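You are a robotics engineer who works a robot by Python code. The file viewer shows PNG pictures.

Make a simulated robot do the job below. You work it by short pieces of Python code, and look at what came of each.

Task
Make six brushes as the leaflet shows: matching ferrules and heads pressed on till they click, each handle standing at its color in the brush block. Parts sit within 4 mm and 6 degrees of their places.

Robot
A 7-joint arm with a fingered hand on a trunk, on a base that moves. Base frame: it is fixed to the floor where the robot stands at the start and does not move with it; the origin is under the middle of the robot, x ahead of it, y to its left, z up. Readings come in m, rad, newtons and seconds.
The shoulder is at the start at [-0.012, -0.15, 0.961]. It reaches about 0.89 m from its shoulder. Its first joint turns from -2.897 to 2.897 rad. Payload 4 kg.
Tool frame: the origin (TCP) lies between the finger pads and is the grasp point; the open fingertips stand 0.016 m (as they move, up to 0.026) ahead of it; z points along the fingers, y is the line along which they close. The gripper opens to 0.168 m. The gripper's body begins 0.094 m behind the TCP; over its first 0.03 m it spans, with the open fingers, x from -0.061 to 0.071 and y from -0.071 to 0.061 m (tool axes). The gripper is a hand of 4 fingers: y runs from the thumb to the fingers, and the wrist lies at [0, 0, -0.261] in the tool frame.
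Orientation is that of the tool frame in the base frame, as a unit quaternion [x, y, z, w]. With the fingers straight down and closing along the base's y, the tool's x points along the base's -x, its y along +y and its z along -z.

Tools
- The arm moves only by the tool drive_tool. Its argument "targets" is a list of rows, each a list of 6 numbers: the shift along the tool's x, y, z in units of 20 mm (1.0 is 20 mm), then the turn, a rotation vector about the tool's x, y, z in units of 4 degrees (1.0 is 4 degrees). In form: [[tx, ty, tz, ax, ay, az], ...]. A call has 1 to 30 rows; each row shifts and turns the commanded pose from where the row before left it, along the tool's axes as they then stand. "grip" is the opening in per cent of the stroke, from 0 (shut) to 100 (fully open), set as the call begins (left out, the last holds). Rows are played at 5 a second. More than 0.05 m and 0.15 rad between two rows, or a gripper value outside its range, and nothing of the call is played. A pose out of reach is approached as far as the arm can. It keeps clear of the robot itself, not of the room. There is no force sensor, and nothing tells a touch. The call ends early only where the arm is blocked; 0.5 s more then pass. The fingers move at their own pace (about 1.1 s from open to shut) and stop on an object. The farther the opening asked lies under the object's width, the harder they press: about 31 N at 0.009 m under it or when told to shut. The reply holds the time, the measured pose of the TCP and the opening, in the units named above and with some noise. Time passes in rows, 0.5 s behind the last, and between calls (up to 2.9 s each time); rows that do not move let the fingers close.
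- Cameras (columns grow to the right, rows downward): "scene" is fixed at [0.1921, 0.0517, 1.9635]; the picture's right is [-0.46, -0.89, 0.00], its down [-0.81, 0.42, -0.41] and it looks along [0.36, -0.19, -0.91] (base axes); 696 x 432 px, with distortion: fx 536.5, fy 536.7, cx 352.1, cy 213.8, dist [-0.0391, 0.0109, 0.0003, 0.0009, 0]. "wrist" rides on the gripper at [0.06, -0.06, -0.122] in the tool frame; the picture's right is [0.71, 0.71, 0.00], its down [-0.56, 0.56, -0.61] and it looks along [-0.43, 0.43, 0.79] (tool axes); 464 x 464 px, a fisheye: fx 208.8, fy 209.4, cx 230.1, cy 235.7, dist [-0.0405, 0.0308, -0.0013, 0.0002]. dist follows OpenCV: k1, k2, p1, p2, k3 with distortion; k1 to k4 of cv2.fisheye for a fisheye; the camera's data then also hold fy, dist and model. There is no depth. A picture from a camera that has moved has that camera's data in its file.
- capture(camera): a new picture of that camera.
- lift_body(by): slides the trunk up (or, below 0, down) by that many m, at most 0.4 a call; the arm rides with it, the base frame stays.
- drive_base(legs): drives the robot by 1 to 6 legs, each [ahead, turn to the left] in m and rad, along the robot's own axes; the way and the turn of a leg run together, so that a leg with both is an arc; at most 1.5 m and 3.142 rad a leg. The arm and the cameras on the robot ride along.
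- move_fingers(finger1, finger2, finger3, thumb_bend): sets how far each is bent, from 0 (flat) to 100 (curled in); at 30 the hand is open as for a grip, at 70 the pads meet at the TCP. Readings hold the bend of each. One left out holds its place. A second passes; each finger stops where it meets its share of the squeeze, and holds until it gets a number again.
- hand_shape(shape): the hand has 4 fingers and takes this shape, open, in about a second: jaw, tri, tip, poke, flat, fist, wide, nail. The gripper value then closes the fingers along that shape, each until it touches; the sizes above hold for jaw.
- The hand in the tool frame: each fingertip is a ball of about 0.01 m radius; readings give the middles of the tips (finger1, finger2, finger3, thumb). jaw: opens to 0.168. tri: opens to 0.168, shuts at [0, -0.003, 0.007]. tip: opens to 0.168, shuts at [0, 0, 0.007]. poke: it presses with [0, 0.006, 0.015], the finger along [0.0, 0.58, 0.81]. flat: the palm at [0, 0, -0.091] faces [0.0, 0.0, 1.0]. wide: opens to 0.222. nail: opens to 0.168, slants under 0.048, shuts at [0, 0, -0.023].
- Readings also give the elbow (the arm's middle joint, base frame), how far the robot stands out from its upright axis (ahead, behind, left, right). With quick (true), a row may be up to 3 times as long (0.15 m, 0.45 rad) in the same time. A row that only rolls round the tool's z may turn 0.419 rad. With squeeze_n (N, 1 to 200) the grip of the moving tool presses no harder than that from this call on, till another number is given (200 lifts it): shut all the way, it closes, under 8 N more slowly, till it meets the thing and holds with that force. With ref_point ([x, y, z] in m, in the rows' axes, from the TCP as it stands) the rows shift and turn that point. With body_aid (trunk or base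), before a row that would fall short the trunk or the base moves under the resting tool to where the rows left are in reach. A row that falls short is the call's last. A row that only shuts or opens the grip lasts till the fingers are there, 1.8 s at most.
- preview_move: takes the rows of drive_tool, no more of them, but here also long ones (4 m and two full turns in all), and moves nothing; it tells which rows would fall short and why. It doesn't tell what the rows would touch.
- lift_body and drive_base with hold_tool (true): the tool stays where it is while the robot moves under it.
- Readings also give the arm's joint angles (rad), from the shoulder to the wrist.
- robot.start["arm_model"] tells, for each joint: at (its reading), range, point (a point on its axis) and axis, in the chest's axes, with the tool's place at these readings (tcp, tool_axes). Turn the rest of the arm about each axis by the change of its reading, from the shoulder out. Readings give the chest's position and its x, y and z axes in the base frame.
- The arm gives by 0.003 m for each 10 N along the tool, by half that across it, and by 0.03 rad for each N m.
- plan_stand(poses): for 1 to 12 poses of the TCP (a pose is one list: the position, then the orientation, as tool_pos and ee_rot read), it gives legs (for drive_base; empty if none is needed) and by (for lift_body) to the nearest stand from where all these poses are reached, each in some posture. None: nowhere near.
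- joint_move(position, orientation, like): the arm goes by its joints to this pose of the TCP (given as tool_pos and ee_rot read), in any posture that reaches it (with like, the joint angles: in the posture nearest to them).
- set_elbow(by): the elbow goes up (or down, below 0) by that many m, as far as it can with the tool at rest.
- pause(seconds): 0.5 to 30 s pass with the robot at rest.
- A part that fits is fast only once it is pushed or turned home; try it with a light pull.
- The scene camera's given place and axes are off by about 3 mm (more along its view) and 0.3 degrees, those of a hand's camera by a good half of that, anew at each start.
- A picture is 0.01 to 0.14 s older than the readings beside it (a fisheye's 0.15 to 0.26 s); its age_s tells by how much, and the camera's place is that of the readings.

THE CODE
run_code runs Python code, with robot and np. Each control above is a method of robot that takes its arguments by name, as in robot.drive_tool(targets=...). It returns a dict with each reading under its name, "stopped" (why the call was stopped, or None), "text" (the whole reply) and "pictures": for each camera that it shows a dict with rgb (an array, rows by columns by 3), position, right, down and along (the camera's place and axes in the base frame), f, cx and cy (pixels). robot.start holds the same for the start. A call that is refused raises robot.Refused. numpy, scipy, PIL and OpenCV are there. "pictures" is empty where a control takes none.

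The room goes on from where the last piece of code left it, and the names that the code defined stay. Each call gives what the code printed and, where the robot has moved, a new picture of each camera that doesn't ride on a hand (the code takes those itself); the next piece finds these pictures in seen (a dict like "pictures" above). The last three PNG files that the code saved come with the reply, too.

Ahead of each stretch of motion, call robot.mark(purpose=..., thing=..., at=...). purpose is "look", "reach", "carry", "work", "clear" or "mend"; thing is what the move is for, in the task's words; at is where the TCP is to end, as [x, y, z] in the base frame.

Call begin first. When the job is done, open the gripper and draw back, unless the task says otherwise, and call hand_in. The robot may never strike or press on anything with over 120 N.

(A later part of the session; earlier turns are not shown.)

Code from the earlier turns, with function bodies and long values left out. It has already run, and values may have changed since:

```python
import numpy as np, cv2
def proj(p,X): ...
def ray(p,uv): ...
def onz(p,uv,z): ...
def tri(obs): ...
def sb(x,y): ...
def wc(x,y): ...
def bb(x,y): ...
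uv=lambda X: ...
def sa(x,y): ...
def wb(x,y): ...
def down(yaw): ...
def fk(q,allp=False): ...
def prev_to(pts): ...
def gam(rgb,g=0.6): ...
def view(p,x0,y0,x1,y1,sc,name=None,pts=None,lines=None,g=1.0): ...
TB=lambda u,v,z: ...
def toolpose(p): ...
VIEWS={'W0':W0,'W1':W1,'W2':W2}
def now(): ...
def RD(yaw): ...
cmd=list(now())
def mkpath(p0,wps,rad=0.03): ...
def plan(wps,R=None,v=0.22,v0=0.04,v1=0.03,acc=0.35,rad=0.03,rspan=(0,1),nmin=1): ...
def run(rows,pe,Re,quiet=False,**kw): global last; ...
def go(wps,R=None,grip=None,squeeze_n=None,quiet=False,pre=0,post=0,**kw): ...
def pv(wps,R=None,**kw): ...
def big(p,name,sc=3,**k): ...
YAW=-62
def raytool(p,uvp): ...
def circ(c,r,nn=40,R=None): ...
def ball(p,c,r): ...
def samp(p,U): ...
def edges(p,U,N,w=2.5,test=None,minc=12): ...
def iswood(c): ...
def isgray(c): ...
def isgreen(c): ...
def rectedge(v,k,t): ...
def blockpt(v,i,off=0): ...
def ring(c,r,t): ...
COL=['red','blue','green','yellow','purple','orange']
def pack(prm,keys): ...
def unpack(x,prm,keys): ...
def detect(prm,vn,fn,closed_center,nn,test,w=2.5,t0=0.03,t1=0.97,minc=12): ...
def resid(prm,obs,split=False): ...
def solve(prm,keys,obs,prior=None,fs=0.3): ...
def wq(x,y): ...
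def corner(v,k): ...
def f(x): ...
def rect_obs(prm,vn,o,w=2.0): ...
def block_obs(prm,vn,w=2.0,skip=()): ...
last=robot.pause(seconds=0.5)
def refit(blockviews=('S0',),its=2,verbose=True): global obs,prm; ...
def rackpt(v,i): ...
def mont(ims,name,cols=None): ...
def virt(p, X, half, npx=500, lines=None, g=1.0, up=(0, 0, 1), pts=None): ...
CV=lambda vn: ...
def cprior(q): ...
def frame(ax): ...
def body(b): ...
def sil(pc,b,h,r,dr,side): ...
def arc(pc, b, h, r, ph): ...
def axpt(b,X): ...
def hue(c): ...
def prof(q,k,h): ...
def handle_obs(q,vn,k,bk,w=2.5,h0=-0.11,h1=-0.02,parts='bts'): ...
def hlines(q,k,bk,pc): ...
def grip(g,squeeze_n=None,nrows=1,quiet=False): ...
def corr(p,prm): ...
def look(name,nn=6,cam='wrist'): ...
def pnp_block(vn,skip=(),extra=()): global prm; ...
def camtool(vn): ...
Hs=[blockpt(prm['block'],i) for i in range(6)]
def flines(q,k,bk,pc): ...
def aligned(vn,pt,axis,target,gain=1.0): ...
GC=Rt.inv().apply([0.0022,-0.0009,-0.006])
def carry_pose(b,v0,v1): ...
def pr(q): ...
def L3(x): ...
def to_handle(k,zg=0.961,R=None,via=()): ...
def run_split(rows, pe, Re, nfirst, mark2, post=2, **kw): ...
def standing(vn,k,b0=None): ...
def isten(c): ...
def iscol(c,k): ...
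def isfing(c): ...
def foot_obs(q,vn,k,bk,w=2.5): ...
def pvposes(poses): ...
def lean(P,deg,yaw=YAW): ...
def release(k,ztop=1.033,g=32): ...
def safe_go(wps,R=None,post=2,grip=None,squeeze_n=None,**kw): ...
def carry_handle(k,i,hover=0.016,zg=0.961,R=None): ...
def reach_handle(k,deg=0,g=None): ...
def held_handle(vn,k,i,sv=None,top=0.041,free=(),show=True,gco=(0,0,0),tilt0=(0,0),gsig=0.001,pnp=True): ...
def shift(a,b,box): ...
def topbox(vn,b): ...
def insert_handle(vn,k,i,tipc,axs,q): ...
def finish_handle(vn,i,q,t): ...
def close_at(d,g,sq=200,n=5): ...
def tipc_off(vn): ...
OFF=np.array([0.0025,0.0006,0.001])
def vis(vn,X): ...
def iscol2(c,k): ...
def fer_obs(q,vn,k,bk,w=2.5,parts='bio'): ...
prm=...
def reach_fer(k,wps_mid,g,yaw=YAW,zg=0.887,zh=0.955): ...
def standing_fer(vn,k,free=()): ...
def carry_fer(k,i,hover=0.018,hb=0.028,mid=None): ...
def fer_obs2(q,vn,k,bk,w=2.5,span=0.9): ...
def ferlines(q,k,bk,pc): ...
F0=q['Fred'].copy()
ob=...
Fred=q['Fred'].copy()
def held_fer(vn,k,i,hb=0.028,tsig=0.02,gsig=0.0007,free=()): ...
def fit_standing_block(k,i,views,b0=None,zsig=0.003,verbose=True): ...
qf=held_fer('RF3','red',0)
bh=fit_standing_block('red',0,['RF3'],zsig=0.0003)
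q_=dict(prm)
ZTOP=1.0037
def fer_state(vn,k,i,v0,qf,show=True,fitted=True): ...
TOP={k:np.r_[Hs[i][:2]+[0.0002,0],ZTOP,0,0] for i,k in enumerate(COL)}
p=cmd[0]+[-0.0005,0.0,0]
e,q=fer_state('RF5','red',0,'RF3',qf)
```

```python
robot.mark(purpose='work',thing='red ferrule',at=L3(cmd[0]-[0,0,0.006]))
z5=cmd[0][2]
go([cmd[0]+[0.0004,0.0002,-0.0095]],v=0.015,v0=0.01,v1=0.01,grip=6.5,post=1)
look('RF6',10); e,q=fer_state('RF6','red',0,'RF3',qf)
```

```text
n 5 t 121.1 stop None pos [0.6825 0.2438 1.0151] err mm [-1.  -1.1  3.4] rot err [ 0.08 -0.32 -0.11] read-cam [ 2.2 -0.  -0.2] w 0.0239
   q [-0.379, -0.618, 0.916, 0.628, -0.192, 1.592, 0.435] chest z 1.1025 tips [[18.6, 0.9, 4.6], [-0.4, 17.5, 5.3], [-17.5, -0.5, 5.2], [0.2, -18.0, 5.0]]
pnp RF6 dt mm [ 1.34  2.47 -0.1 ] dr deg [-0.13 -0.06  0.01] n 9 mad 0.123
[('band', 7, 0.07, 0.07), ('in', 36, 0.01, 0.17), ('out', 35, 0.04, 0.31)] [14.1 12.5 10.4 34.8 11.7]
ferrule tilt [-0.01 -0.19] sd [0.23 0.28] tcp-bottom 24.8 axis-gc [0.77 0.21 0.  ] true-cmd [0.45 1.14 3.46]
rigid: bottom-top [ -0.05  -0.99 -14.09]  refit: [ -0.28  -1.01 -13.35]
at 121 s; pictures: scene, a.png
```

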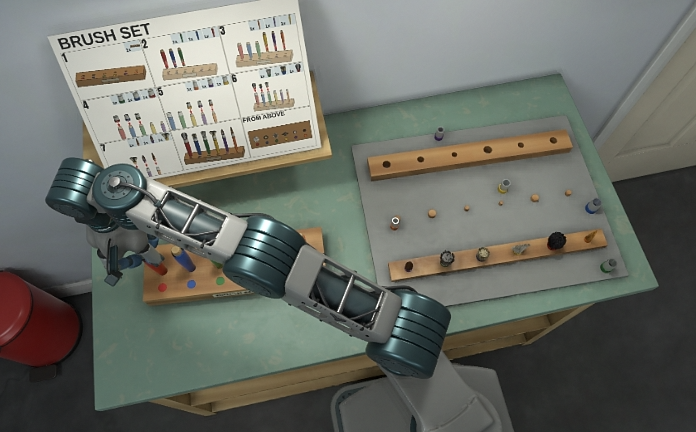

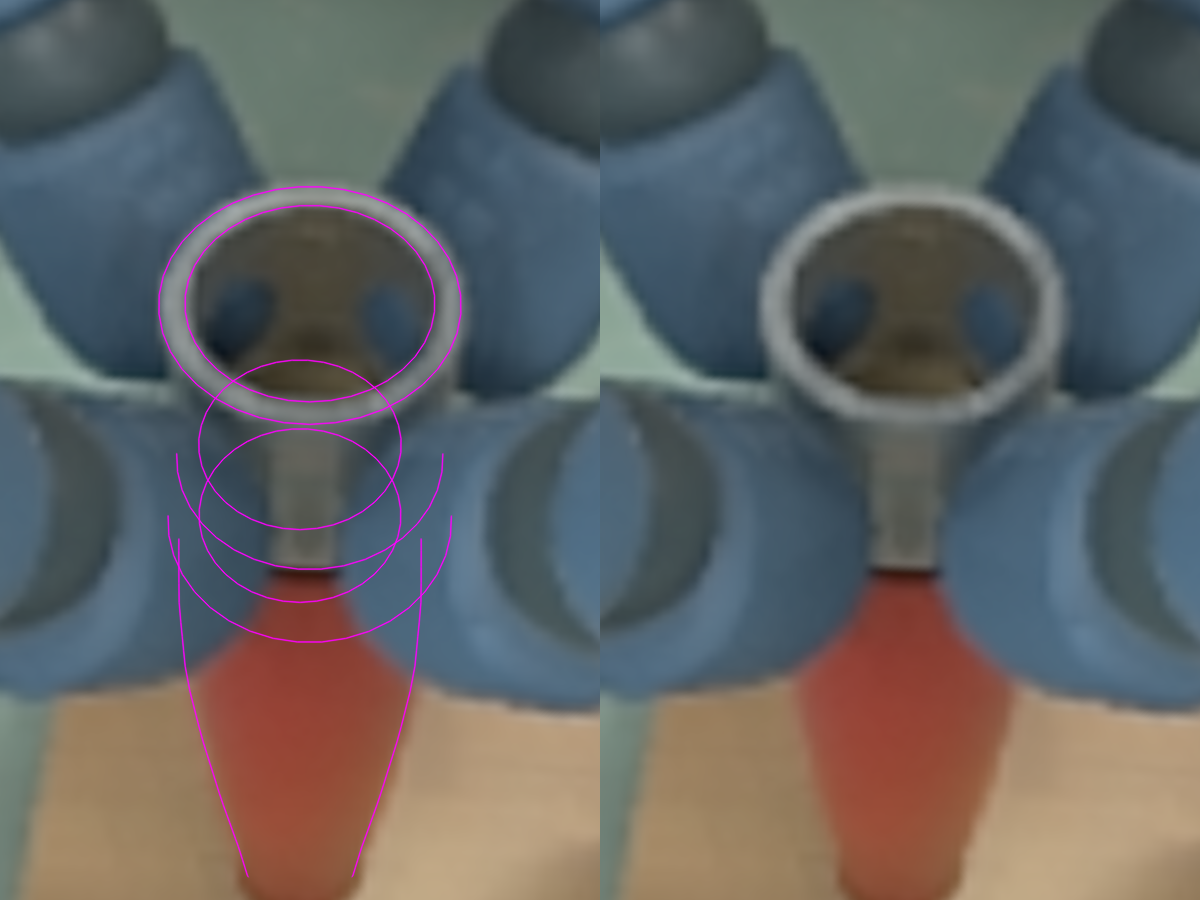

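```python
go([cmd[0]+[0,0.0006,-0.007]],v=0.02,v0=0.01,v1=0.01,post=1)
look('RF7',10); e,q=fer_state('RF7','red',0,'RF3',qf,show=False)
zpress=cmd[0][2]
go([cmd[0]+[0,0,0.0095+0.006]],v=0.03,v0=0.02,v1=0.01,post=1)
look('RF8',10); e,q=fer_state('RF8','red',0,'RF3',qf,show=False)
mont([virt(CV(v),Hs[0]+[0,0,0.07],(0.028,0.06),500,None,0.7) for v in ('RF6','RF7','RF8')],'a.png')
mont([virt(CV(v),Hs[0],(0.018,0.022),500,None,0.7) for v in ('RF6','RF7','RF8')],'b.png')
```

```text
n 3 t 122.1 stop None pos [0.6843 0.2447 1.0162] err mm [ 0.8 -0.8 11.5] rot err [ 0.28 -0.65 -0.18] read-cam [-0.  -1.3 -1.7] w 0.0248
   q [-0.36, -0.644, 0.934, 0.6, -0.202, 1.595, 0.45] chest z 1.1015 tips [[18.6, 0.9, 4.6], [-0.4, 17.5, 5.3], [-17.5, -0.5, 5.2], [0.5, -17.3, 4.9]]
pnp RF7 dt mm [-0.45  2.82 -1.88] dr deg [-0.14 -0.04 -0.03] n 9 mad 0.121
[('band', 6, 0.01, 0.02), ('in', 36, 0.04, 0.16), ('out', 36, 0.01, 0.3)] [14.1 12.6 10.4 34.8 11.6]
ferrule tilt [ 0.04 -0.32] sd [0.18 0.23] tcp-bottom 24.4 axis-gc [0.58 0.22 0.  ] true-cmd [0.45 1.74 9.73]
rigid: bottom-top [  0.09   0.29 -14.81]  refit: [ -0.24   0.37 -13.63]
n 4 t 123.3 stop None pos [0.6839 0.2458 1.0208] err mm [0.4 0.4 0.6] rot err [ 0.01 -0.19 -0.12] read-cam [ 1.  -1.8 -0.1] w 0.0244
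   q [-0.421, -0.569, 0.892, 0.651, -0.166, 1.595, 0.403] chest z 1.1016 tips [[18.6, 0.9, 4.6], [-0.4, 17.5, 5.3], [-17.5, -0.5, 5.2], [0.5, -17.3, 4.9]]
pnp RF8 dt mm [ 0.23  1.54 -0.49] dr deg [-0.17 -0.15 -0.03] n 9 mad 0.137
[('band', 7, 0.06, 0.05), ('in', 36, 0.04, 0.18), ('out', 35, 0.1, 0.21)] [14.1 12.5 10.3 34.8 11.6]
ferrule tilt [ 0.35 -0.01] sd [0.2  0.25] tcp-bottom 25.0 axis-gc [ 0.75  0.24 -0.  ] true-cmd [0.91 1.49 0.35]
rigid: bottom-top [ 0.39 -0.09 -8.71]  refit: [ 0.26  0.01 -8.12]
at 123 s; pictures: scene, a.png, b.png
```

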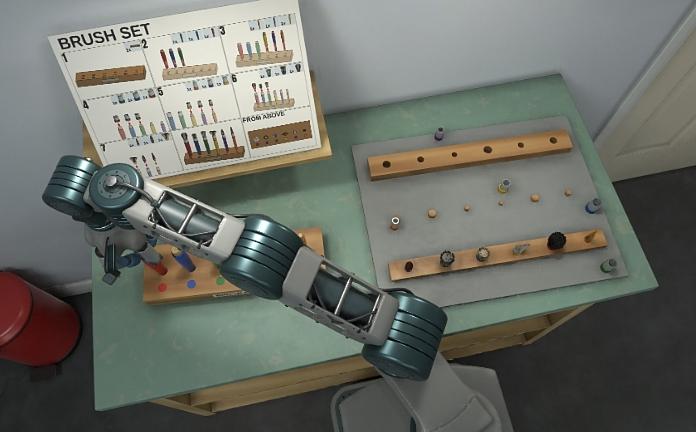

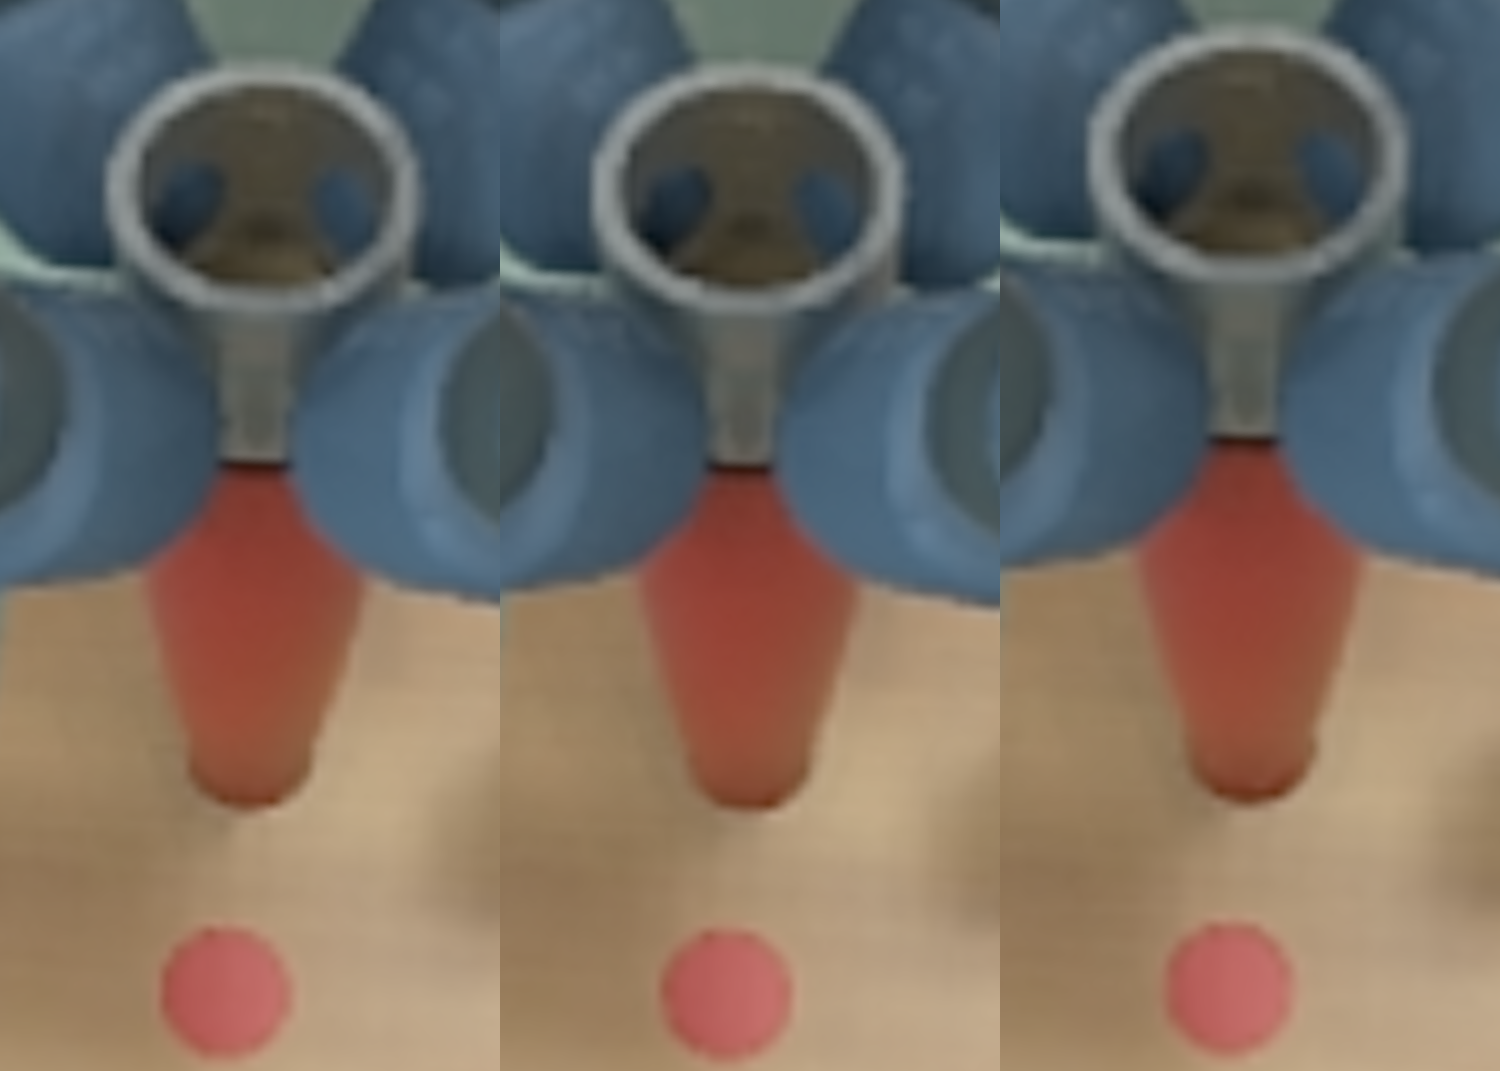

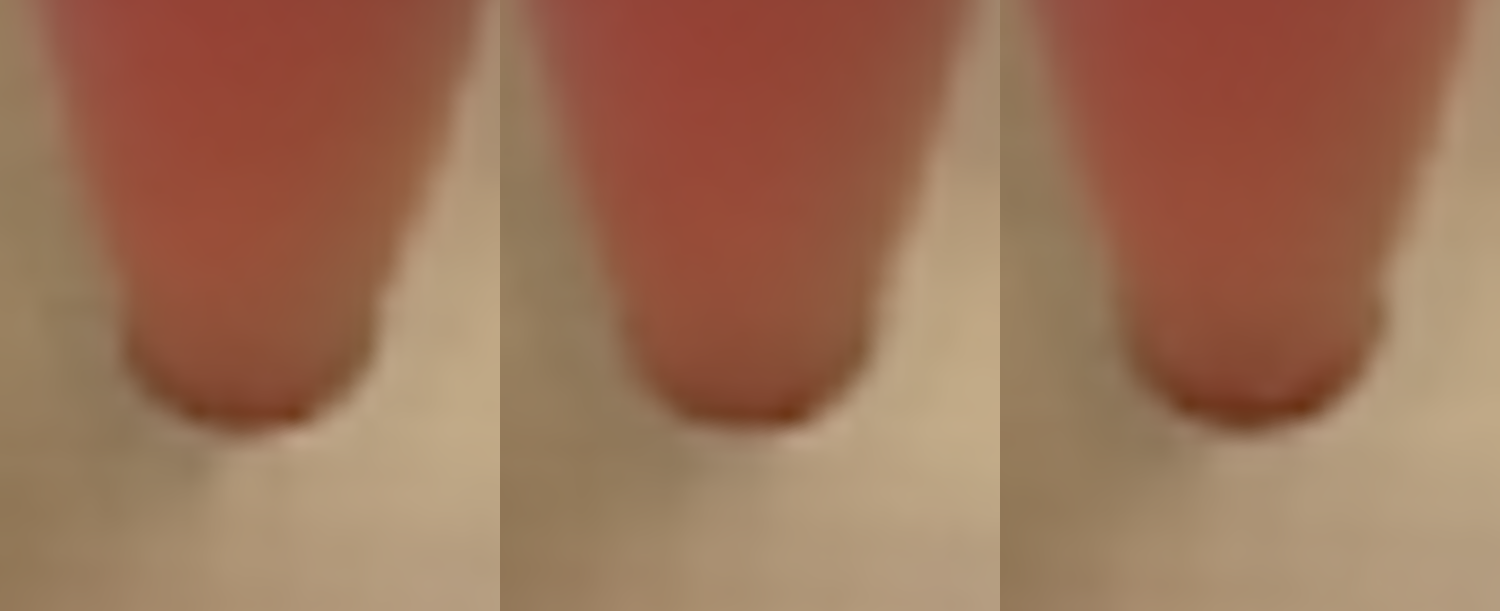

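```python
def setdown_release(k,dz,ztop,g):
    go([cmd[0]-[0,0,dz]],v=0.03,v0=0.02,v1=0.01,quiet=True)
    release(k,ztop,g)
def hover_fer(k,g,zh=0.95,mid=None,yaw=YAW,zg=0.888):
    p=cmd[0]; G=np.r_[prm['c'+k][:2],zg]-OFF
    robot.mark(purpose='reach',thing=k+' ferrule',at=L3(G))
    dirv=(G-p)*[1,1,0]; L=np.linalg.norm(dirv); dirv/=L
    wps=[np.r_[(p+dirv*0.035)[:2],p[2]+0.012],np.r_[(G-dirv*min(0.2,0.4*L))[:2],1.06] if mid is None else mid,np.r_[G[:2],zh+0.035],np.r_[G[:2],zh]]
    safe_go(wps,RD(yaw),rad=[0.02,0.10,0.03],rspan=(0.05,0.75),v=0.22,v0=0.06,v1=0.03,acc=0.3,grip=g,post=0)
    return G
setdown_release('red ferrule',0.0065,1.06,27)
G=hover_fer('blue',26)
look('BF0',4); big(CV('BF0'),'a.png',2,g=0.8,lines=ferlines(prm,'blue','cblue',CV('BF0')))
```

```text
n 25 t 130.6 stop None pos [ 0.3978 -0.663   0.9519] err mm [ 0.5 -0.4  1.9] rot err [-0.04 -0.2  -0.13] read-cam [ 1.  -0.6 -0.1] w 0.0433
   q [1.079, -0.298, 0.518, 1.539, -0.007, 1.08, -1.527] chest z 1.1048 tips [[31.2, 0.5, 6.1], [0.2, 31.0, 6.7], [-32.2, 0.0, 6.9], [0.2, -30.8, 6.9]]
at 131 s; pictures: scene, a.png
```

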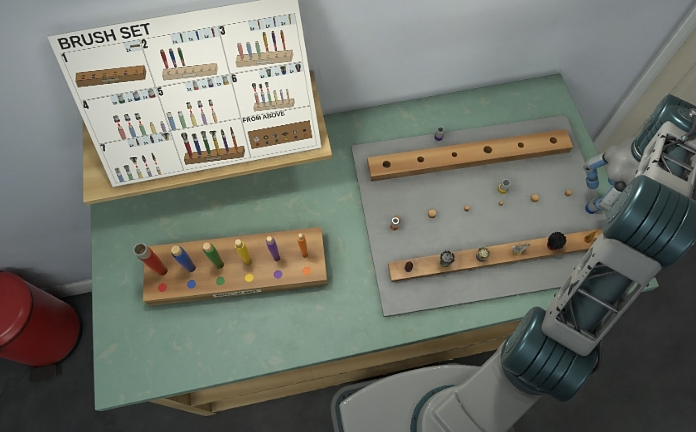

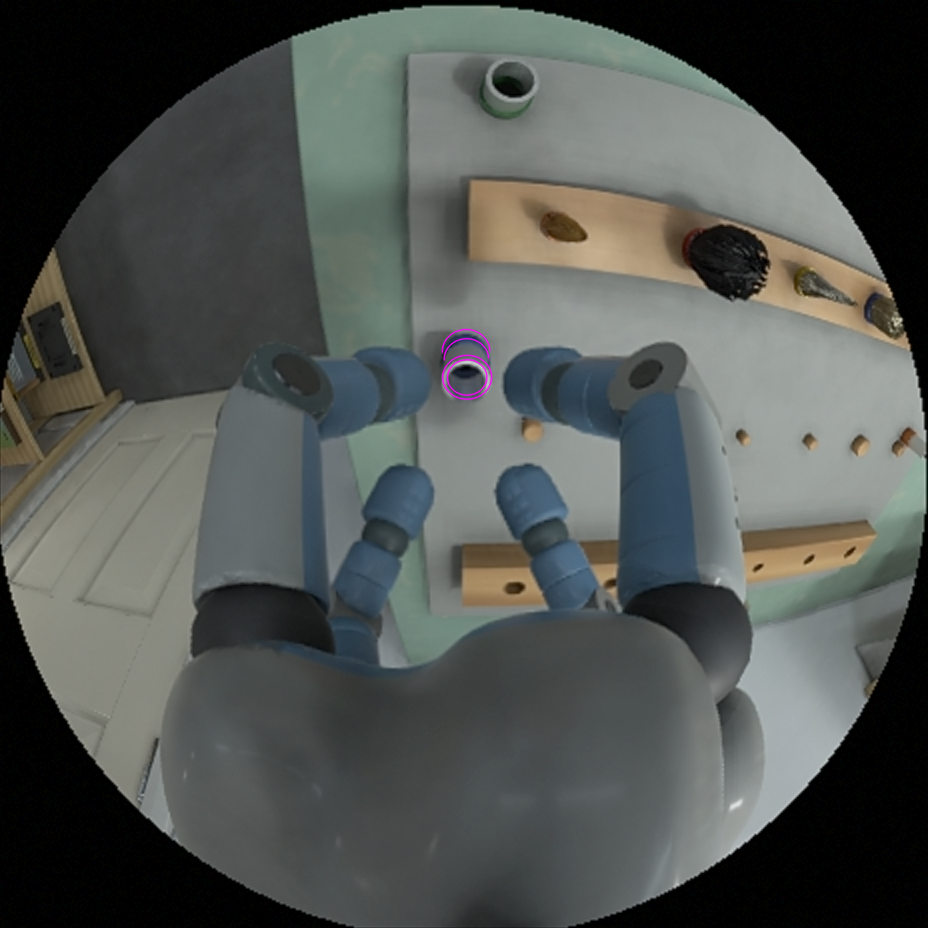

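```python
def standing_fer(vn,k):
    Pt,Rt=camtool(vn); gc=Pt+Rt.apply(GC)
    q=dict(prm); q['bx']=prm['c'+k].copy(); F0=prm['F'+k]; best=None
    for dx in np.arange(-0.004,0.0041,0.001):
        for dy in np.arange(-0.004,0.0041,0.002):
            qq=dict(q); qq['bx']=np.r_[gc[0]+dx,gc[1]+dy,0.857,0,0]; ob=fer_obs2(qq,vn,k,'bx',1.7,span=2.6)
            sc=sum(np.exp(-r**2).sum() for r in resid(qq,ob,True)) if ob else 0
            if best is None or sc>best[0]: best=(sc,qq)
    q=best[1]
    for w in (2,1.7,1.5):
        ob=fer_obs2(q,vn,k,'bx',w,span=2.6)
        q,sd=solve(q,['bx','F'+k],ob,lambda q:np.r_[q['bx'][3:]/0.001,(q['bx'][2]-0.857)/0.0007*0.5,(q['F'+k]-F0)/0.0003*0.5])
    d=axpt(q['bx'],gc[None])[0]-gc
    print([(o_['name'][2],len(o_['t']),round(float(np.median(r)),2),round(float(np.std(r)),2)) for o_,r in zip(ob,resid(q,ob,True))],(q['F'+k]*1e3).round(1))
    print(q['bx'],'axis-gc mm',(d*1e3).round(2),'tcp-bottom',(Pt[2]-q['bx'][2]).round(4),'cam z - cmd z',((Pt[2]-VIEWS[vn]['cmd'][0][2])*1e3).round(1))
    mont([virt(CV(vn),q['bx'][:3]+[0,0,0.02],(0.035,0.04),500,L,0.7) for L in (ferlines(q,k,'bx',CV(vn)),None)],'a.png')
    return d,q
safe_go([G],v=0.10,v0=0.04,v1=0.015,acc=0.25,post=2)
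look('BF1'); d,q=standing_fer('BF1','blue')
```

```text
n 7 t 132.1 stop None pos [ 0.3975 -0.6628  0.8887] err mm [ 0.2 -0.2  1.7] rot err [ 0.01 -0.12 -0.15] read-cam [ 1.2  0.1 -0.5] w 0.0433
   q [1.079, -0.3, 0.625, 1.606, -0.005, 0.908, -1.527] chest z 1.1048 tips [[31.2, 0.5, 6.1], [0.2, 31.0, 6.7], [-32.2, 0.0, 6.9], [0.2, -30.8, 6.9]]
[('bot', 13, 0.0, 0.2), ('band', 11, -0.09, 0.2), ('in', 33, 0.01, 0.16), ('out', 26, 0.03, 0.16)] [13.2 11.6  9.5 34.9 11.5]
[ 0.4012 -0.6638  0.8571  0.      0.    ] axis-gc mm [ 1.42 -0.13 -0.  ] tcp-bottom 0.0316 cam z - cmd z 1.7
at 132 s; pictures: scene, a.png
```

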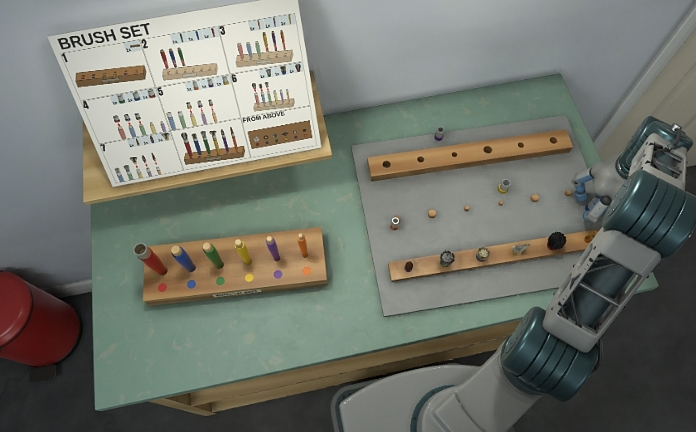

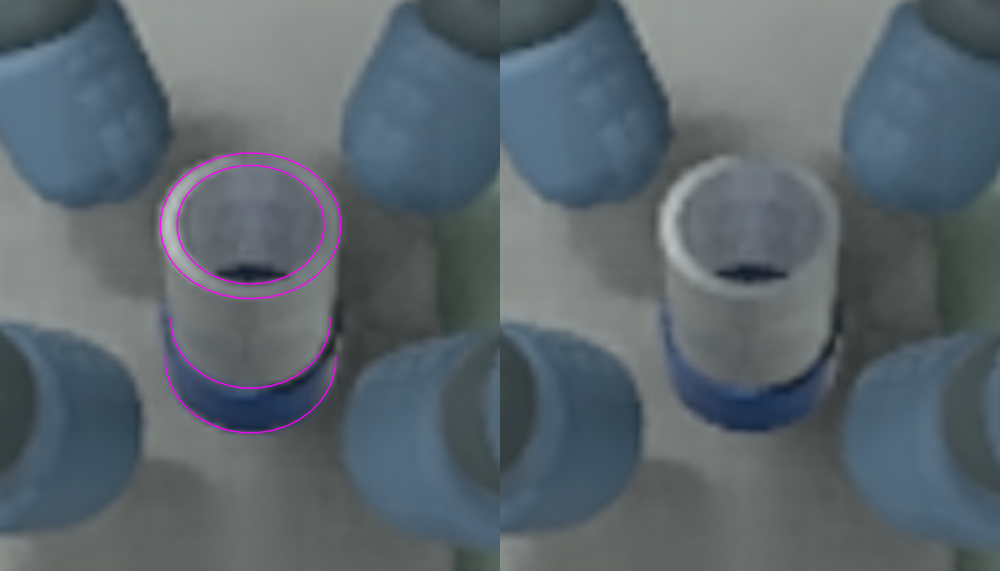

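```python
def check_tips(r,lim=0.005):
    t=np.array(r['fingertips']); rr_=np.hypot(t[:,0],t[:,1]); assert np.ptp(rr_)<lim,rr_
def over_handle(vn,k,i):
    look(vn,10); pnp_block(vn,skip=tuple(range(6)))
    qf=held_fer(vn,k,i,hb=0.027)
    bh=fit_standing_block(k,i,[vn],zsig=0.0003)
    e=qf['bx'][:3]-TOP[k][:3]
    print('bottom - seen top mm',((qf['bx'][:3]-bh[:3])*1e3).round(2),' - mapped top',(e*1e3).round(2))
    q_=dict(prm); q_['bx']=bh
    mont([virt(CV(vn),Hs[i]+[0,0,0.125],(0.026,0.042),550,L,0.7) for L in (hlines(q_,k,'bx',CV(vn))+ferlines(qf,k,'bx',CV(vn)),None)],'a.png')
    return qf,bh,e
check_tips(close_at(np.array([0.001,0.0]),8.5))
carry_fer('blue',1,hover=0.014,hb=0.027)
qf,bh,e=over_handle('BF3','blue',1)
```

```text
n 5 t 133.6 stop None pos [ 0.398  -0.6631  0.8885] err mm [-0.3 -0.5  1.5] rot err [-0.06 -0.01 -0.17] read-cam [ 2.3  0.2 -0.1] w 0.0176
   q [1.077, -0.3, 0.627, 1.604, -0.005, 0.908, -1.527] chest z 1.1047 tips [[18.8, 0.3, 6.7], [-0.3, 18.8, 7.0], [-17.9, -0.2, 6.2], [0.1, -17.2, 8.0]]
bend [66.0, 66.0, 66.0, 66.0]
n 30 t 140.2 stop None pos [0.6649 0.1882 1.0455] err mm [ 1.4 -0.6  1.8] rot err [-0.08 -0.18 -0.25] read-cam [-0.3 -0.8 -0.4] w 0.0186
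   q [-0.452, -0.497, 0.548, 1.155, 0.028, 1.435, 0.168] chest z 1.1035 tips [[18.8, 0.3, 6.7], [-0.3, 17.8, 6.1], [-17.9, -0.2, 6.2], [0.1, -17.2, 8.0]]
pnp BF3 dt mm [-2.12  2.11 -1.  ] dr deg [-0.16 -0.22  0.06] n 9 mad 0.16
[('bot', 13, -0.08, 0.24), ('band', 8, 0.16, 0.03), ('in', 36, 0.02, 0.16), ('out', 28, 0.02, 0.23)] [13.2 11.6  9.4 34.8 11.7]
ferrule tilt [-0.21 -0.08] sd [0.19 0.23] tcp-bottom 28.7 axis-gc [0.58 0.45 0.  ] true-cmd [-0.22  1.23  1.15]
blue top-hole mm [ -0.32   0.44 111.12] z 1.0037 tilt [-0.15 -0.04] sd [0.08 0.08 0.1 ] [('BF3', 'body', 3), ('BF3', 'body', 31), ('BF3', 'sh', 12)]
bottom - seen top mm [ 0.54 -0.85 12.43]  - mapped top [ 0.02 -0.41 12.41]
at 140 s; pictures: scene, a.png
```

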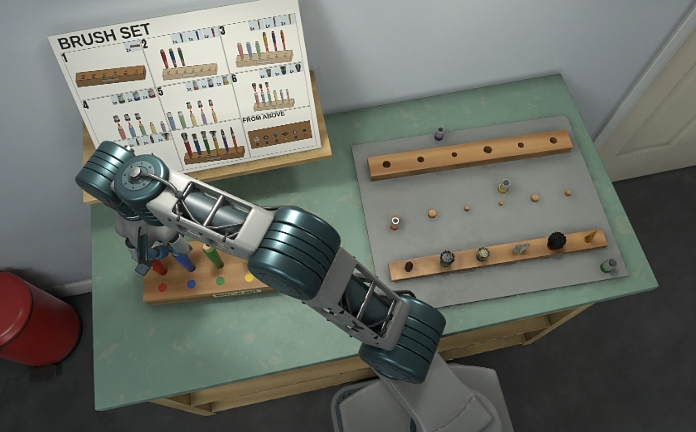

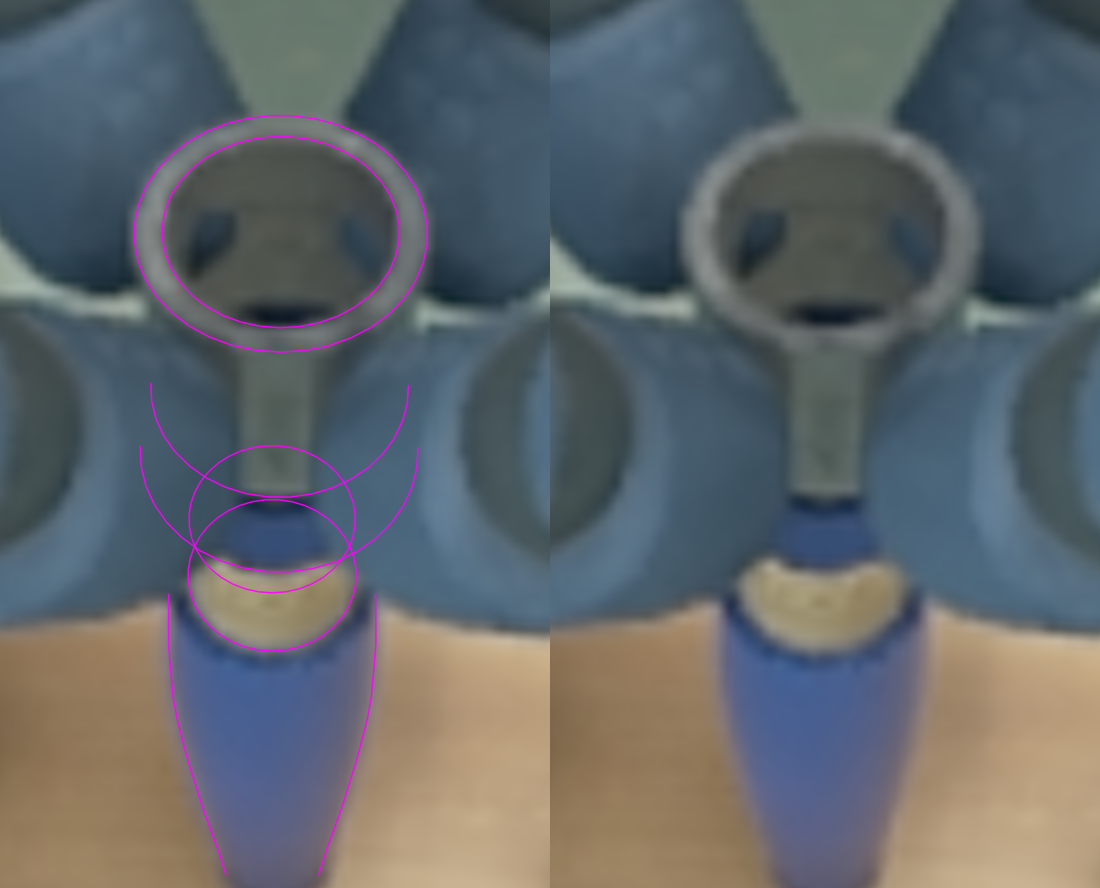

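```python
def safe_go(wps,R=None,post=2,grip=None,squeeze_n=None,**kw):
    while True:
        rows,pe,Re=plan(wps,R,**kw)
        if len(rows)+post<=30: break
        kw['v']=kw.get('v',0.22)+0.005; kw['acc']=kw.get('acc',0.35)*1.05; assert kw['v']<0.25
    t=robot.preview_move(targets=rows)['text']
    assert t.startswith('every row'),t
    k={} if grip is None else {'grip':grip}
    if squeeze_n is not None: k['squeeze_n']=squeeze_n
    r=run(rows+[[0.]*6]*post,pe,Re,**k); assert not r['stopped']; return r
def fstate(vn,k,i,hb):
    look(vn,8); pnp_block(vn,skip=tuple(range(6))); q=held_fer(vn,k,i,hb=hb)
    e=q['bx'][:3]-TOP[k][:3]; tc=camtool(vn)[0]-cmd[0]; print('  >> bottom-top',(e*1e3).round(2)); return e,tc,q
def press_fer(tag,k,i,qf,ecorr,gp):
    hb=camtool(tag+'3')[0][2]-qf['bx'][2]; tc0=camtool(tag+'3')[0]-VIEWS[tag+'3']['cmd'][0]
    p=cmd[0]-np.r_[ecorr[:2],0]; ez=qf['bx'][2]-ZTOP
    go([p-[0,0,0.003],p-[0,0,ez+0.0065]],v=0.03,v0=0.02,v1=0.015,rad=0.0015,post=1)
    e,tc,q=fstate(tag+'5',k,i,hb)
    if e[2]>-0.0045 or tc[2]-tc0[2]>0.002:
        print('CHECK'); mont([virt(CV(v),Hs[i]+[0,0,0.11],(0.028,0.042),500,None,0.7) for v in (tag+'3',tag+'5')],'a.png'); return False
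    return home_fer(tag,k,i,e,hb,gp)
def home_fer(tag,k,i,e,hb,gp,over=0.0095):
    robot.mark(purpose='work',thing=k+' ferrule',at=L3(cmd[0]-[0,0,e[2]+0.0133]))
    go([cmd[0]+np.r_[-e[:2]*0.5,-(e[2]+0.0133)-over]],v=0.025,v0=0.01,v1=0.01,grip=gp,post=0)
    e7,tc7,q=fstate(tag+'7',k,i,hb-0.001)
    go([cmd[0]+[0,0,over+0.0055]],v=0.035,v0=0.03,v1=0.015,post=1)
    e8,tc8,q=fstate(tag+'8',k,i,hb-0.001)
    mont([virt(CV(v),Hs[i]+[0,0,0.09],(0.025,0.045),500,None,0.7) for v in (tag+'5',tag+'7',tag+'8')],'a.png')
    return True
press_fer('BF','blue',1,qf,np.array([0.0003,-0.0007]),5)
```

```text
n 5 t 141.7 stop None pos [0.6632 0.1895 1.0251] err mm [-0.   0.1  0.3] rot err [-0.09 -0.14 -0.12] read-cam [ 1.7 -1.8  1. ] w 0.0183
   q [-0.438, -0.515, 0.557, 1.21, 0.019, 1.374, 0.182] chest z 1.1035 tips [[18.1, 0.2, 5.2], [-0.3, 17.8, 6.1], [-17.9, -0.2, 6.2], [0.1, -17.2, 8.0]]
pnp BF5 dt mm [-0.88  1.04 -0.14] dr deg [-0.14 -0.23 -0.03] n 9 mad 0.115
[('band', 9, 0.05, 0.05), ('in', 36, 0.02, 0.17), ('out', 31, 0.03, 0.21)] [13.1 11.6  9.3 34.8 11.7]
ferrule tilt [-0.27 -0.08] sd [0.19 0.25] tcp-bottom 29.2 axis-gc [0.77 0.46 0.  ] true-cmd [-0.41  0.75  0.59]
  >> bottom-top [-0.14 -0.4  -7.52]
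n 4 t 143.1 stop None pos [0.6653 0.1885 1.018 ] err mm [ 2.1 -1.2  8.5] rot err [ 0.11 -0.45 -0.15] read-cam [ 1.3 -0.7  0. ] w 0.0187
   q [-0.435, -0.52, 0.567, 1.225, 0.021, 1.342, 0.18] chest z 1.1044 tips [[17.4, -0.7, 4.5], [-0.3, 17.8, 6.1], [-16.5, -0.7, 6.4], [0.0, -15.6, 5.9]]
pnp BF7 dt mm [-1.21  3.1  -1.02] dr deg [-0.13 -0.14  0.  ] n 9 mad 0.151
[('band', 5, 0.06, 0.08), ('in', 36, -0.0, 0.17), ('out', 35, 0.03, 0.19)] [13.1 11.6  9.4 34.8 11.6]
ferrule tilt [-0.13  0.34] sd [0.19 0.23] tcp-bottom 27.9 axis-gc [ 0.52  0.24 -0.  ] true-cmd [1.16 1.65 7.71]
  >> bottom-top [  1.59   0.82 -14.36]
n 4 t 144.4 stop None pos [0.6642 0.1891 1.025 ] err mm [ 0.9 -0.5  0.4] rot err [-0.1  -0.15 -0.24] read-cam [ 0.6 -0.4  0.7] w 0.0186
   q [-0.443, -0.51, 0.562, 1.204, 0.021, 1.374, 0.178] chest z 1.1043 tips [[17.5, -0.4, 5.2], [-0.3, 17.8, 6.1], [-17.8, 0.8, 5.8], [0.7, -17.1, 5.8]]
pnp BF8 dt mm [-0.33  2.09 -0.48] dr deg [-0.13 -0.16  0.07] n 9 mad 0.152
[('band', 7, 0.0, 0.05), ('in', 36, -0.01, 0.2), ('out', 33, 0.04, 0.23)] [13.1 11.6  9.4 34.8 11.6]
ferrule tilt [-0.01  0.4 ] sd [0.21 0.27] tcp-bottom 28.7 axis-gc [ 0.59  0.77 -0.01] true-cmd [0.94 1.35 0.25]
  >> bottom-top [ 1.09  0.39 -7.63]
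at 144 s; pictures: scene, a.png
```

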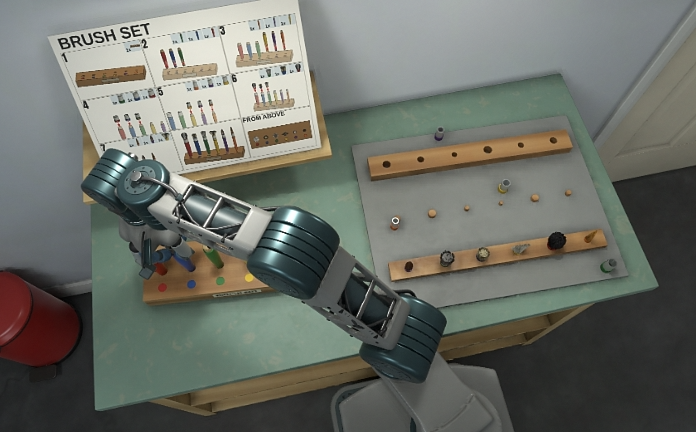

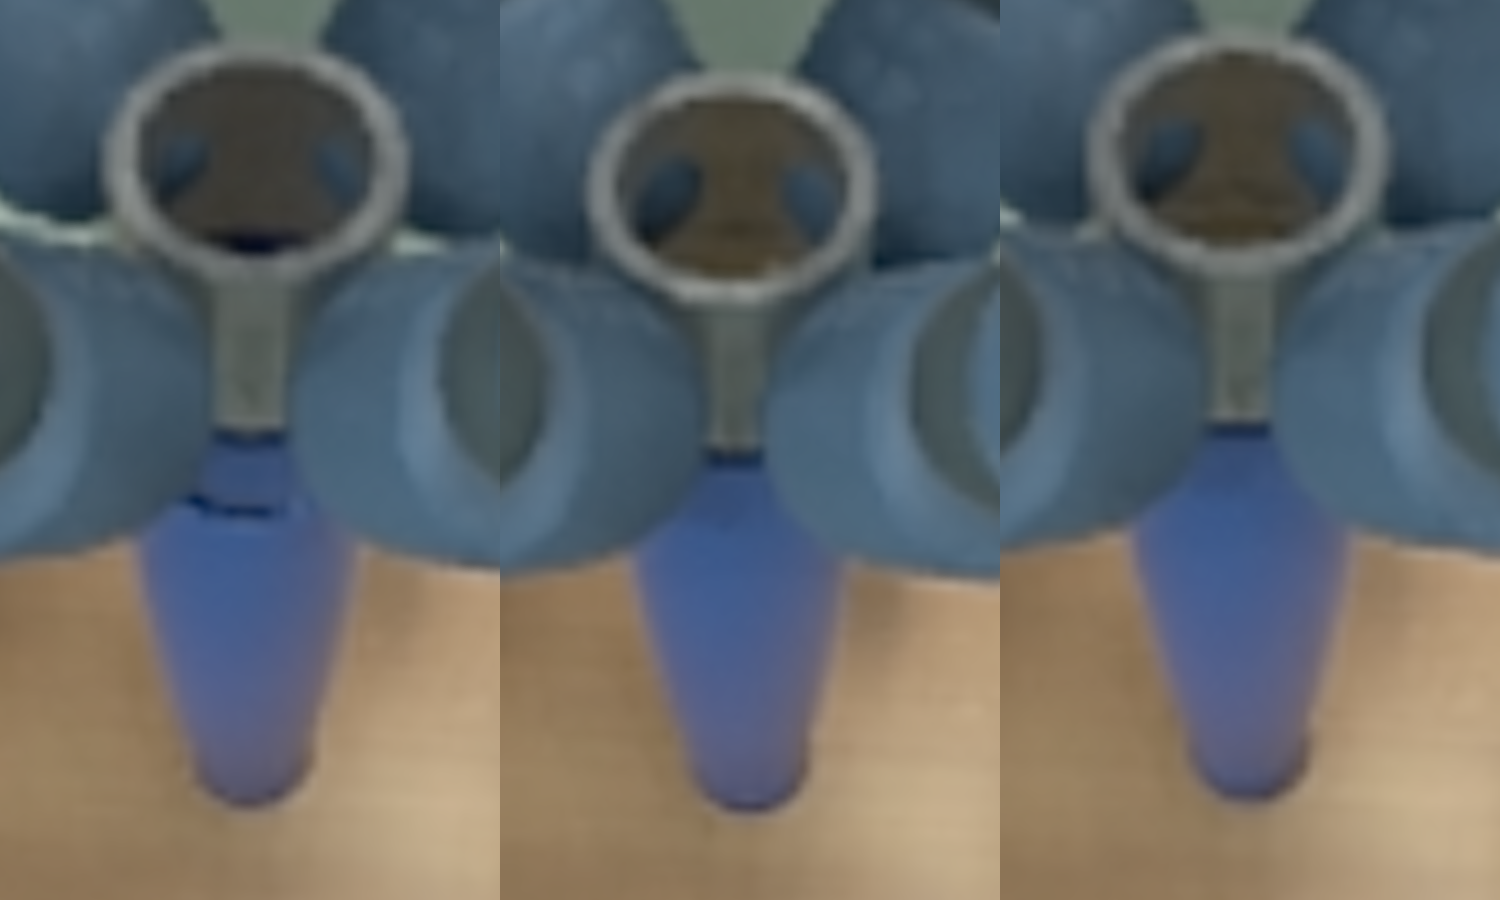

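```python
setdown_release('blue ferrule',0.0068,1.063,26)
OFF=np.array([0.0017,0.0006,0.001])
G=hover_fer('green',25,zg=0.8875)
assert abs(last['joint angles'][4])<0.1
safe_go([G],v=0.10,v0=0.04,v1=0.015,acc=0.25,post=2)
look('GF1'); d,q=standing_fer('GF1','green')
```

```text
n 24 t 151.7 stop None pos [ 0.2683 -0.6072  0.9519] err mm [-0.9 -2.5  1.9] rot err [ 0.02 -0.18 -0.21] read-cam [ 0.4  0.8 -0.4] w 0.0421
   q [1.349, -0.442, 0.202, 2.009, -0.007, 0.929, -1.655] chest z 1.1037 tips [[29.8, 0.1, 7.6], [-0.1, 30.7, 6.9], [-29.7, 0.1, 7.4], [0.8, -30.9, 7.5]]
n 7 t 153.2 stop None pos [ 0.2674 -0.6056  0.887 ] err mm [-1.7 -1.   0.5] rot err [-0.04 -0.17 -0.15] read-cam [ 2.3 -0.3  0.1] w 0.0421
   q [1.346, -0.44, 0.344, 2.08, -0.005, 0.716, -1.656] chest z 1.1037 tips [[29.8, 0.1, 7.6], [-0.1, 30.7, 6.9], [-29.7, 0.1, 7.4], [0.8, -30.9, 7.5]]
[('bot', 14, -0.03, 0.36), ('band', 11, -0.06, 0.16), ('in', 29, -0.0, 0.16), ('out', 31, 0.05, 0.22)] [12.2 10.7  8.6 34.9 11.6]
[ 0.2722 -0.6057  0.8572  0.      0.    ] axis-gc mm [ 2.57  0.81 -0.  ] tcp-bottom 0.0297 cam z - cmd z 0.5
at 153 s; pictures: scene, a.png
```

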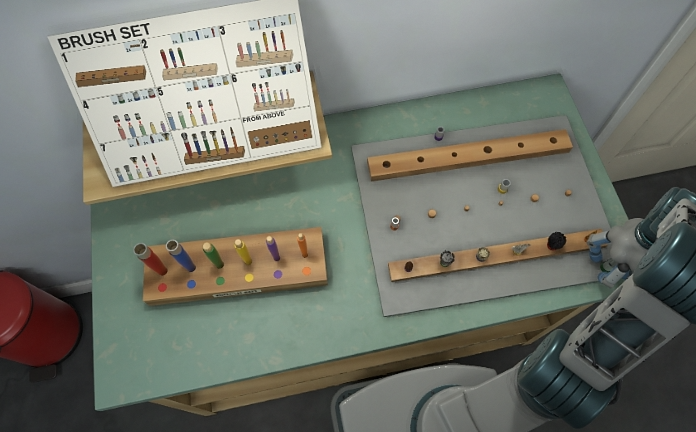

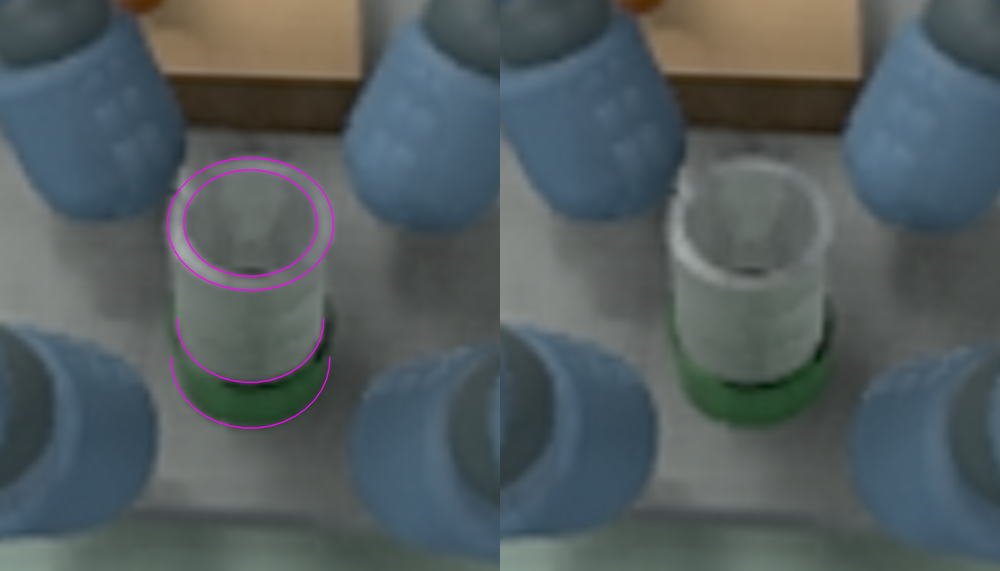

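```python
check_tips(close_at(np.array([0.002,0.0006]),7.2))
OFF=np.array([0.0025,0.0006,0.001])
carry_fer('green',2,hover=0.014,hb=0.027)
qf,bh,e=over_handle('GF3','green',2)
```

```text
n 5 t 154.5 stop None pos [ 0.2706 -0.6044  0.8862] err mm [-0.6 -0.4 -0.3] rot err [-0.03 -0.13 -0.18] read-cam [ 1.1 -0.8  0. ] w 0.0195
   q [1.342, -0.44, 0.346, 2.077, -0.005, 0.716, -1.653] chest z 1.1037 tips [[17.0, -0.3, 6.0], [-0.3, 17.0, 6.2], [-16.6, -0.5, 5.4], [-0.4, -15.1, 5.1]]
bend [67.0, 67.0, 67.0, 65.0]
n 28 t 160.2 stop None pos [0.6416 0.1303 1.0428] err mm [-1.1 -2.2 -0.9] rot err [-0.05 -0.09 -0.2 ] read-cam [ 1.2 -1.4  0.4] w 0.0184
   q [-0.323, -0.592, 0.368, 1.438, 0.016, 1.333, 0.147] chest z 1.1035 tips [[15.7, 0.5, 5.5], [-0.3, 17.0, 6.2], [-17.7, -0.1, 5.5], [-0.4, -15.8, 5.7]]
pnp GF3 dt mm [-0.79  2.61 -1.09] dr deg [-0.27 -0.32  0.06] n 9 mad 0.127
[('bot', 8, -0.32, 0.64), ('band', 3, 0.02, 0.01), ('in', 36, -0.02, 0.12), ('out', 34, 0.01, 0.37)] [12.2 10.7  8.5 34.8 11.6]
ferrule tilt [0.2  0.01] sd [0.23 0.29] tcp-bottom 26.5 axis-gc [ 0.06  0.57 -0.  ] true-cmd [-1.2  -0.05 -1.37]
green top-hole mm [ -0.32   0.72 111.15] z 1.0037 tilt [-0.18  0.56] sd [0.09 0.09 0.1 ] [('GF3', 'body', 32), ('GF3', 'sh', 12)]
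bottom - seen top mm [-0.45 -3.13 12.16]  - mapped top [-0.97 -2.41 12.17]
at 160 s; pictures: scene, a.png
```

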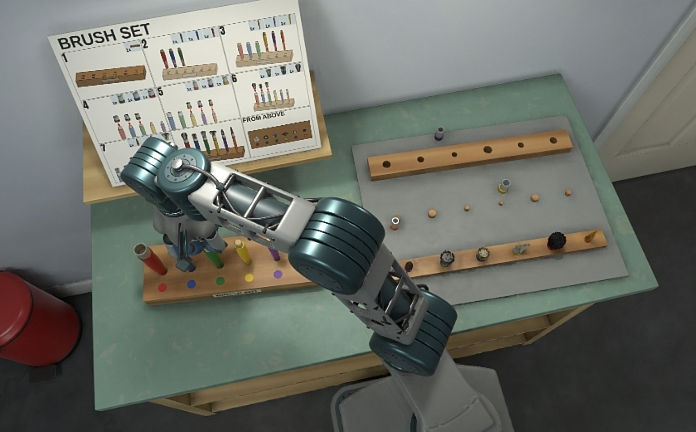

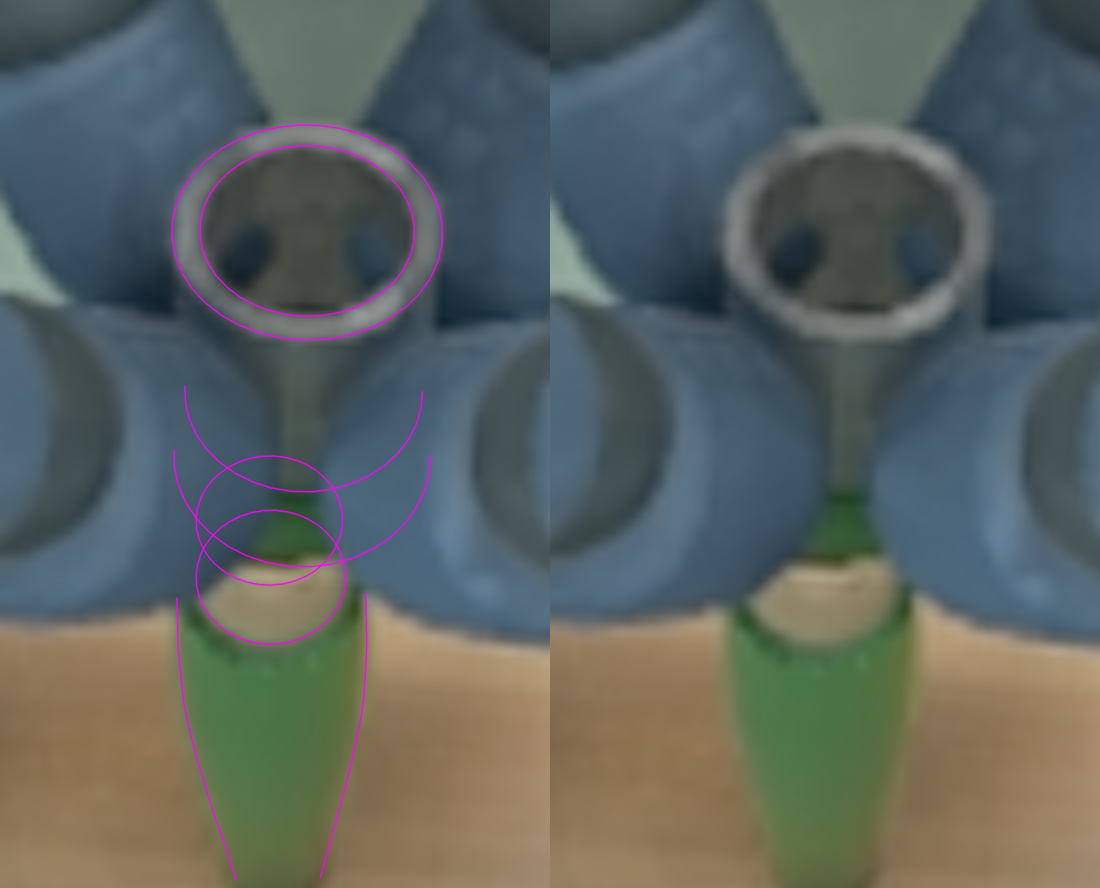

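```python
def near_fer(tag,k,i,qf,ecorr,gap=0.0035):
    p=cmd[0]-np.r_[ecorr[:2],0]; ez=qf['bx'][2]-ZTOP
    go([p-[0,0,0.004],p-[0,0,ez-gap]],v=0.03,v0=0.02,v1=0.01,rad=0.002,post=2)
    VIEWS[tag+'2b']=VIEWS[tag+'3']
    return over_handle(tag+'3',k,i)
qf,bh,e=near_fer('GF','green',2,qf,np.array([-0.0006,-0.0026]))
```

```text
n 4 t 161.1 stop None pos [0.6447 0.1326 1.0358] err mm [ 1.3 -2.4  0.7] rot err [-0.08 -0.22 -0.26] read-cam [ 0.4  0.2 -1.3] w 0.0184
   q [-0.325, -0.593, 0.382, 1.443, 0.014, 1.312, 0.15] chest z 1.1035 tips [[15.7, 0.5, 5.5], [-0.3, 17.0, 6.2], [-17.7, -0.1, 5.5], [-0.4, -15.8, 5.7]]
pnp GF3 dt mm [-0.85  2.6  -0.55] dr deg [-0.13  0.02  0.07] n 9 mad 0.152
[('bot', 8, 0.05, 0.08), ('in', 36, 0.01, 0.13), ('out', 36, -0.0, 0.33)] [12.1 10.7  8.4 34.8 11.6]
ferrule tilt [-0.35  0.43] sd [0.18 0.23] tcp-bottom 26.8 axis-gc [0.56 0.4  0.  ] true-cmd [0.47 0.   0.2 ]
green top-hole mm [  0.13   0.86 111.15] z 1.0037 tilt [0.02 0.66] sd [0.1  0.1  0.12] [('GF3', 'body', 4), ('GF3', 'body', 30), ('GF3', 'sh', 12)]
bottom - seen top mm [ 2.03 -0.94  4.73]  - mapped top [ 1.96 -0.08  4.74]
at 161 s; pictures: scene, a.png
```

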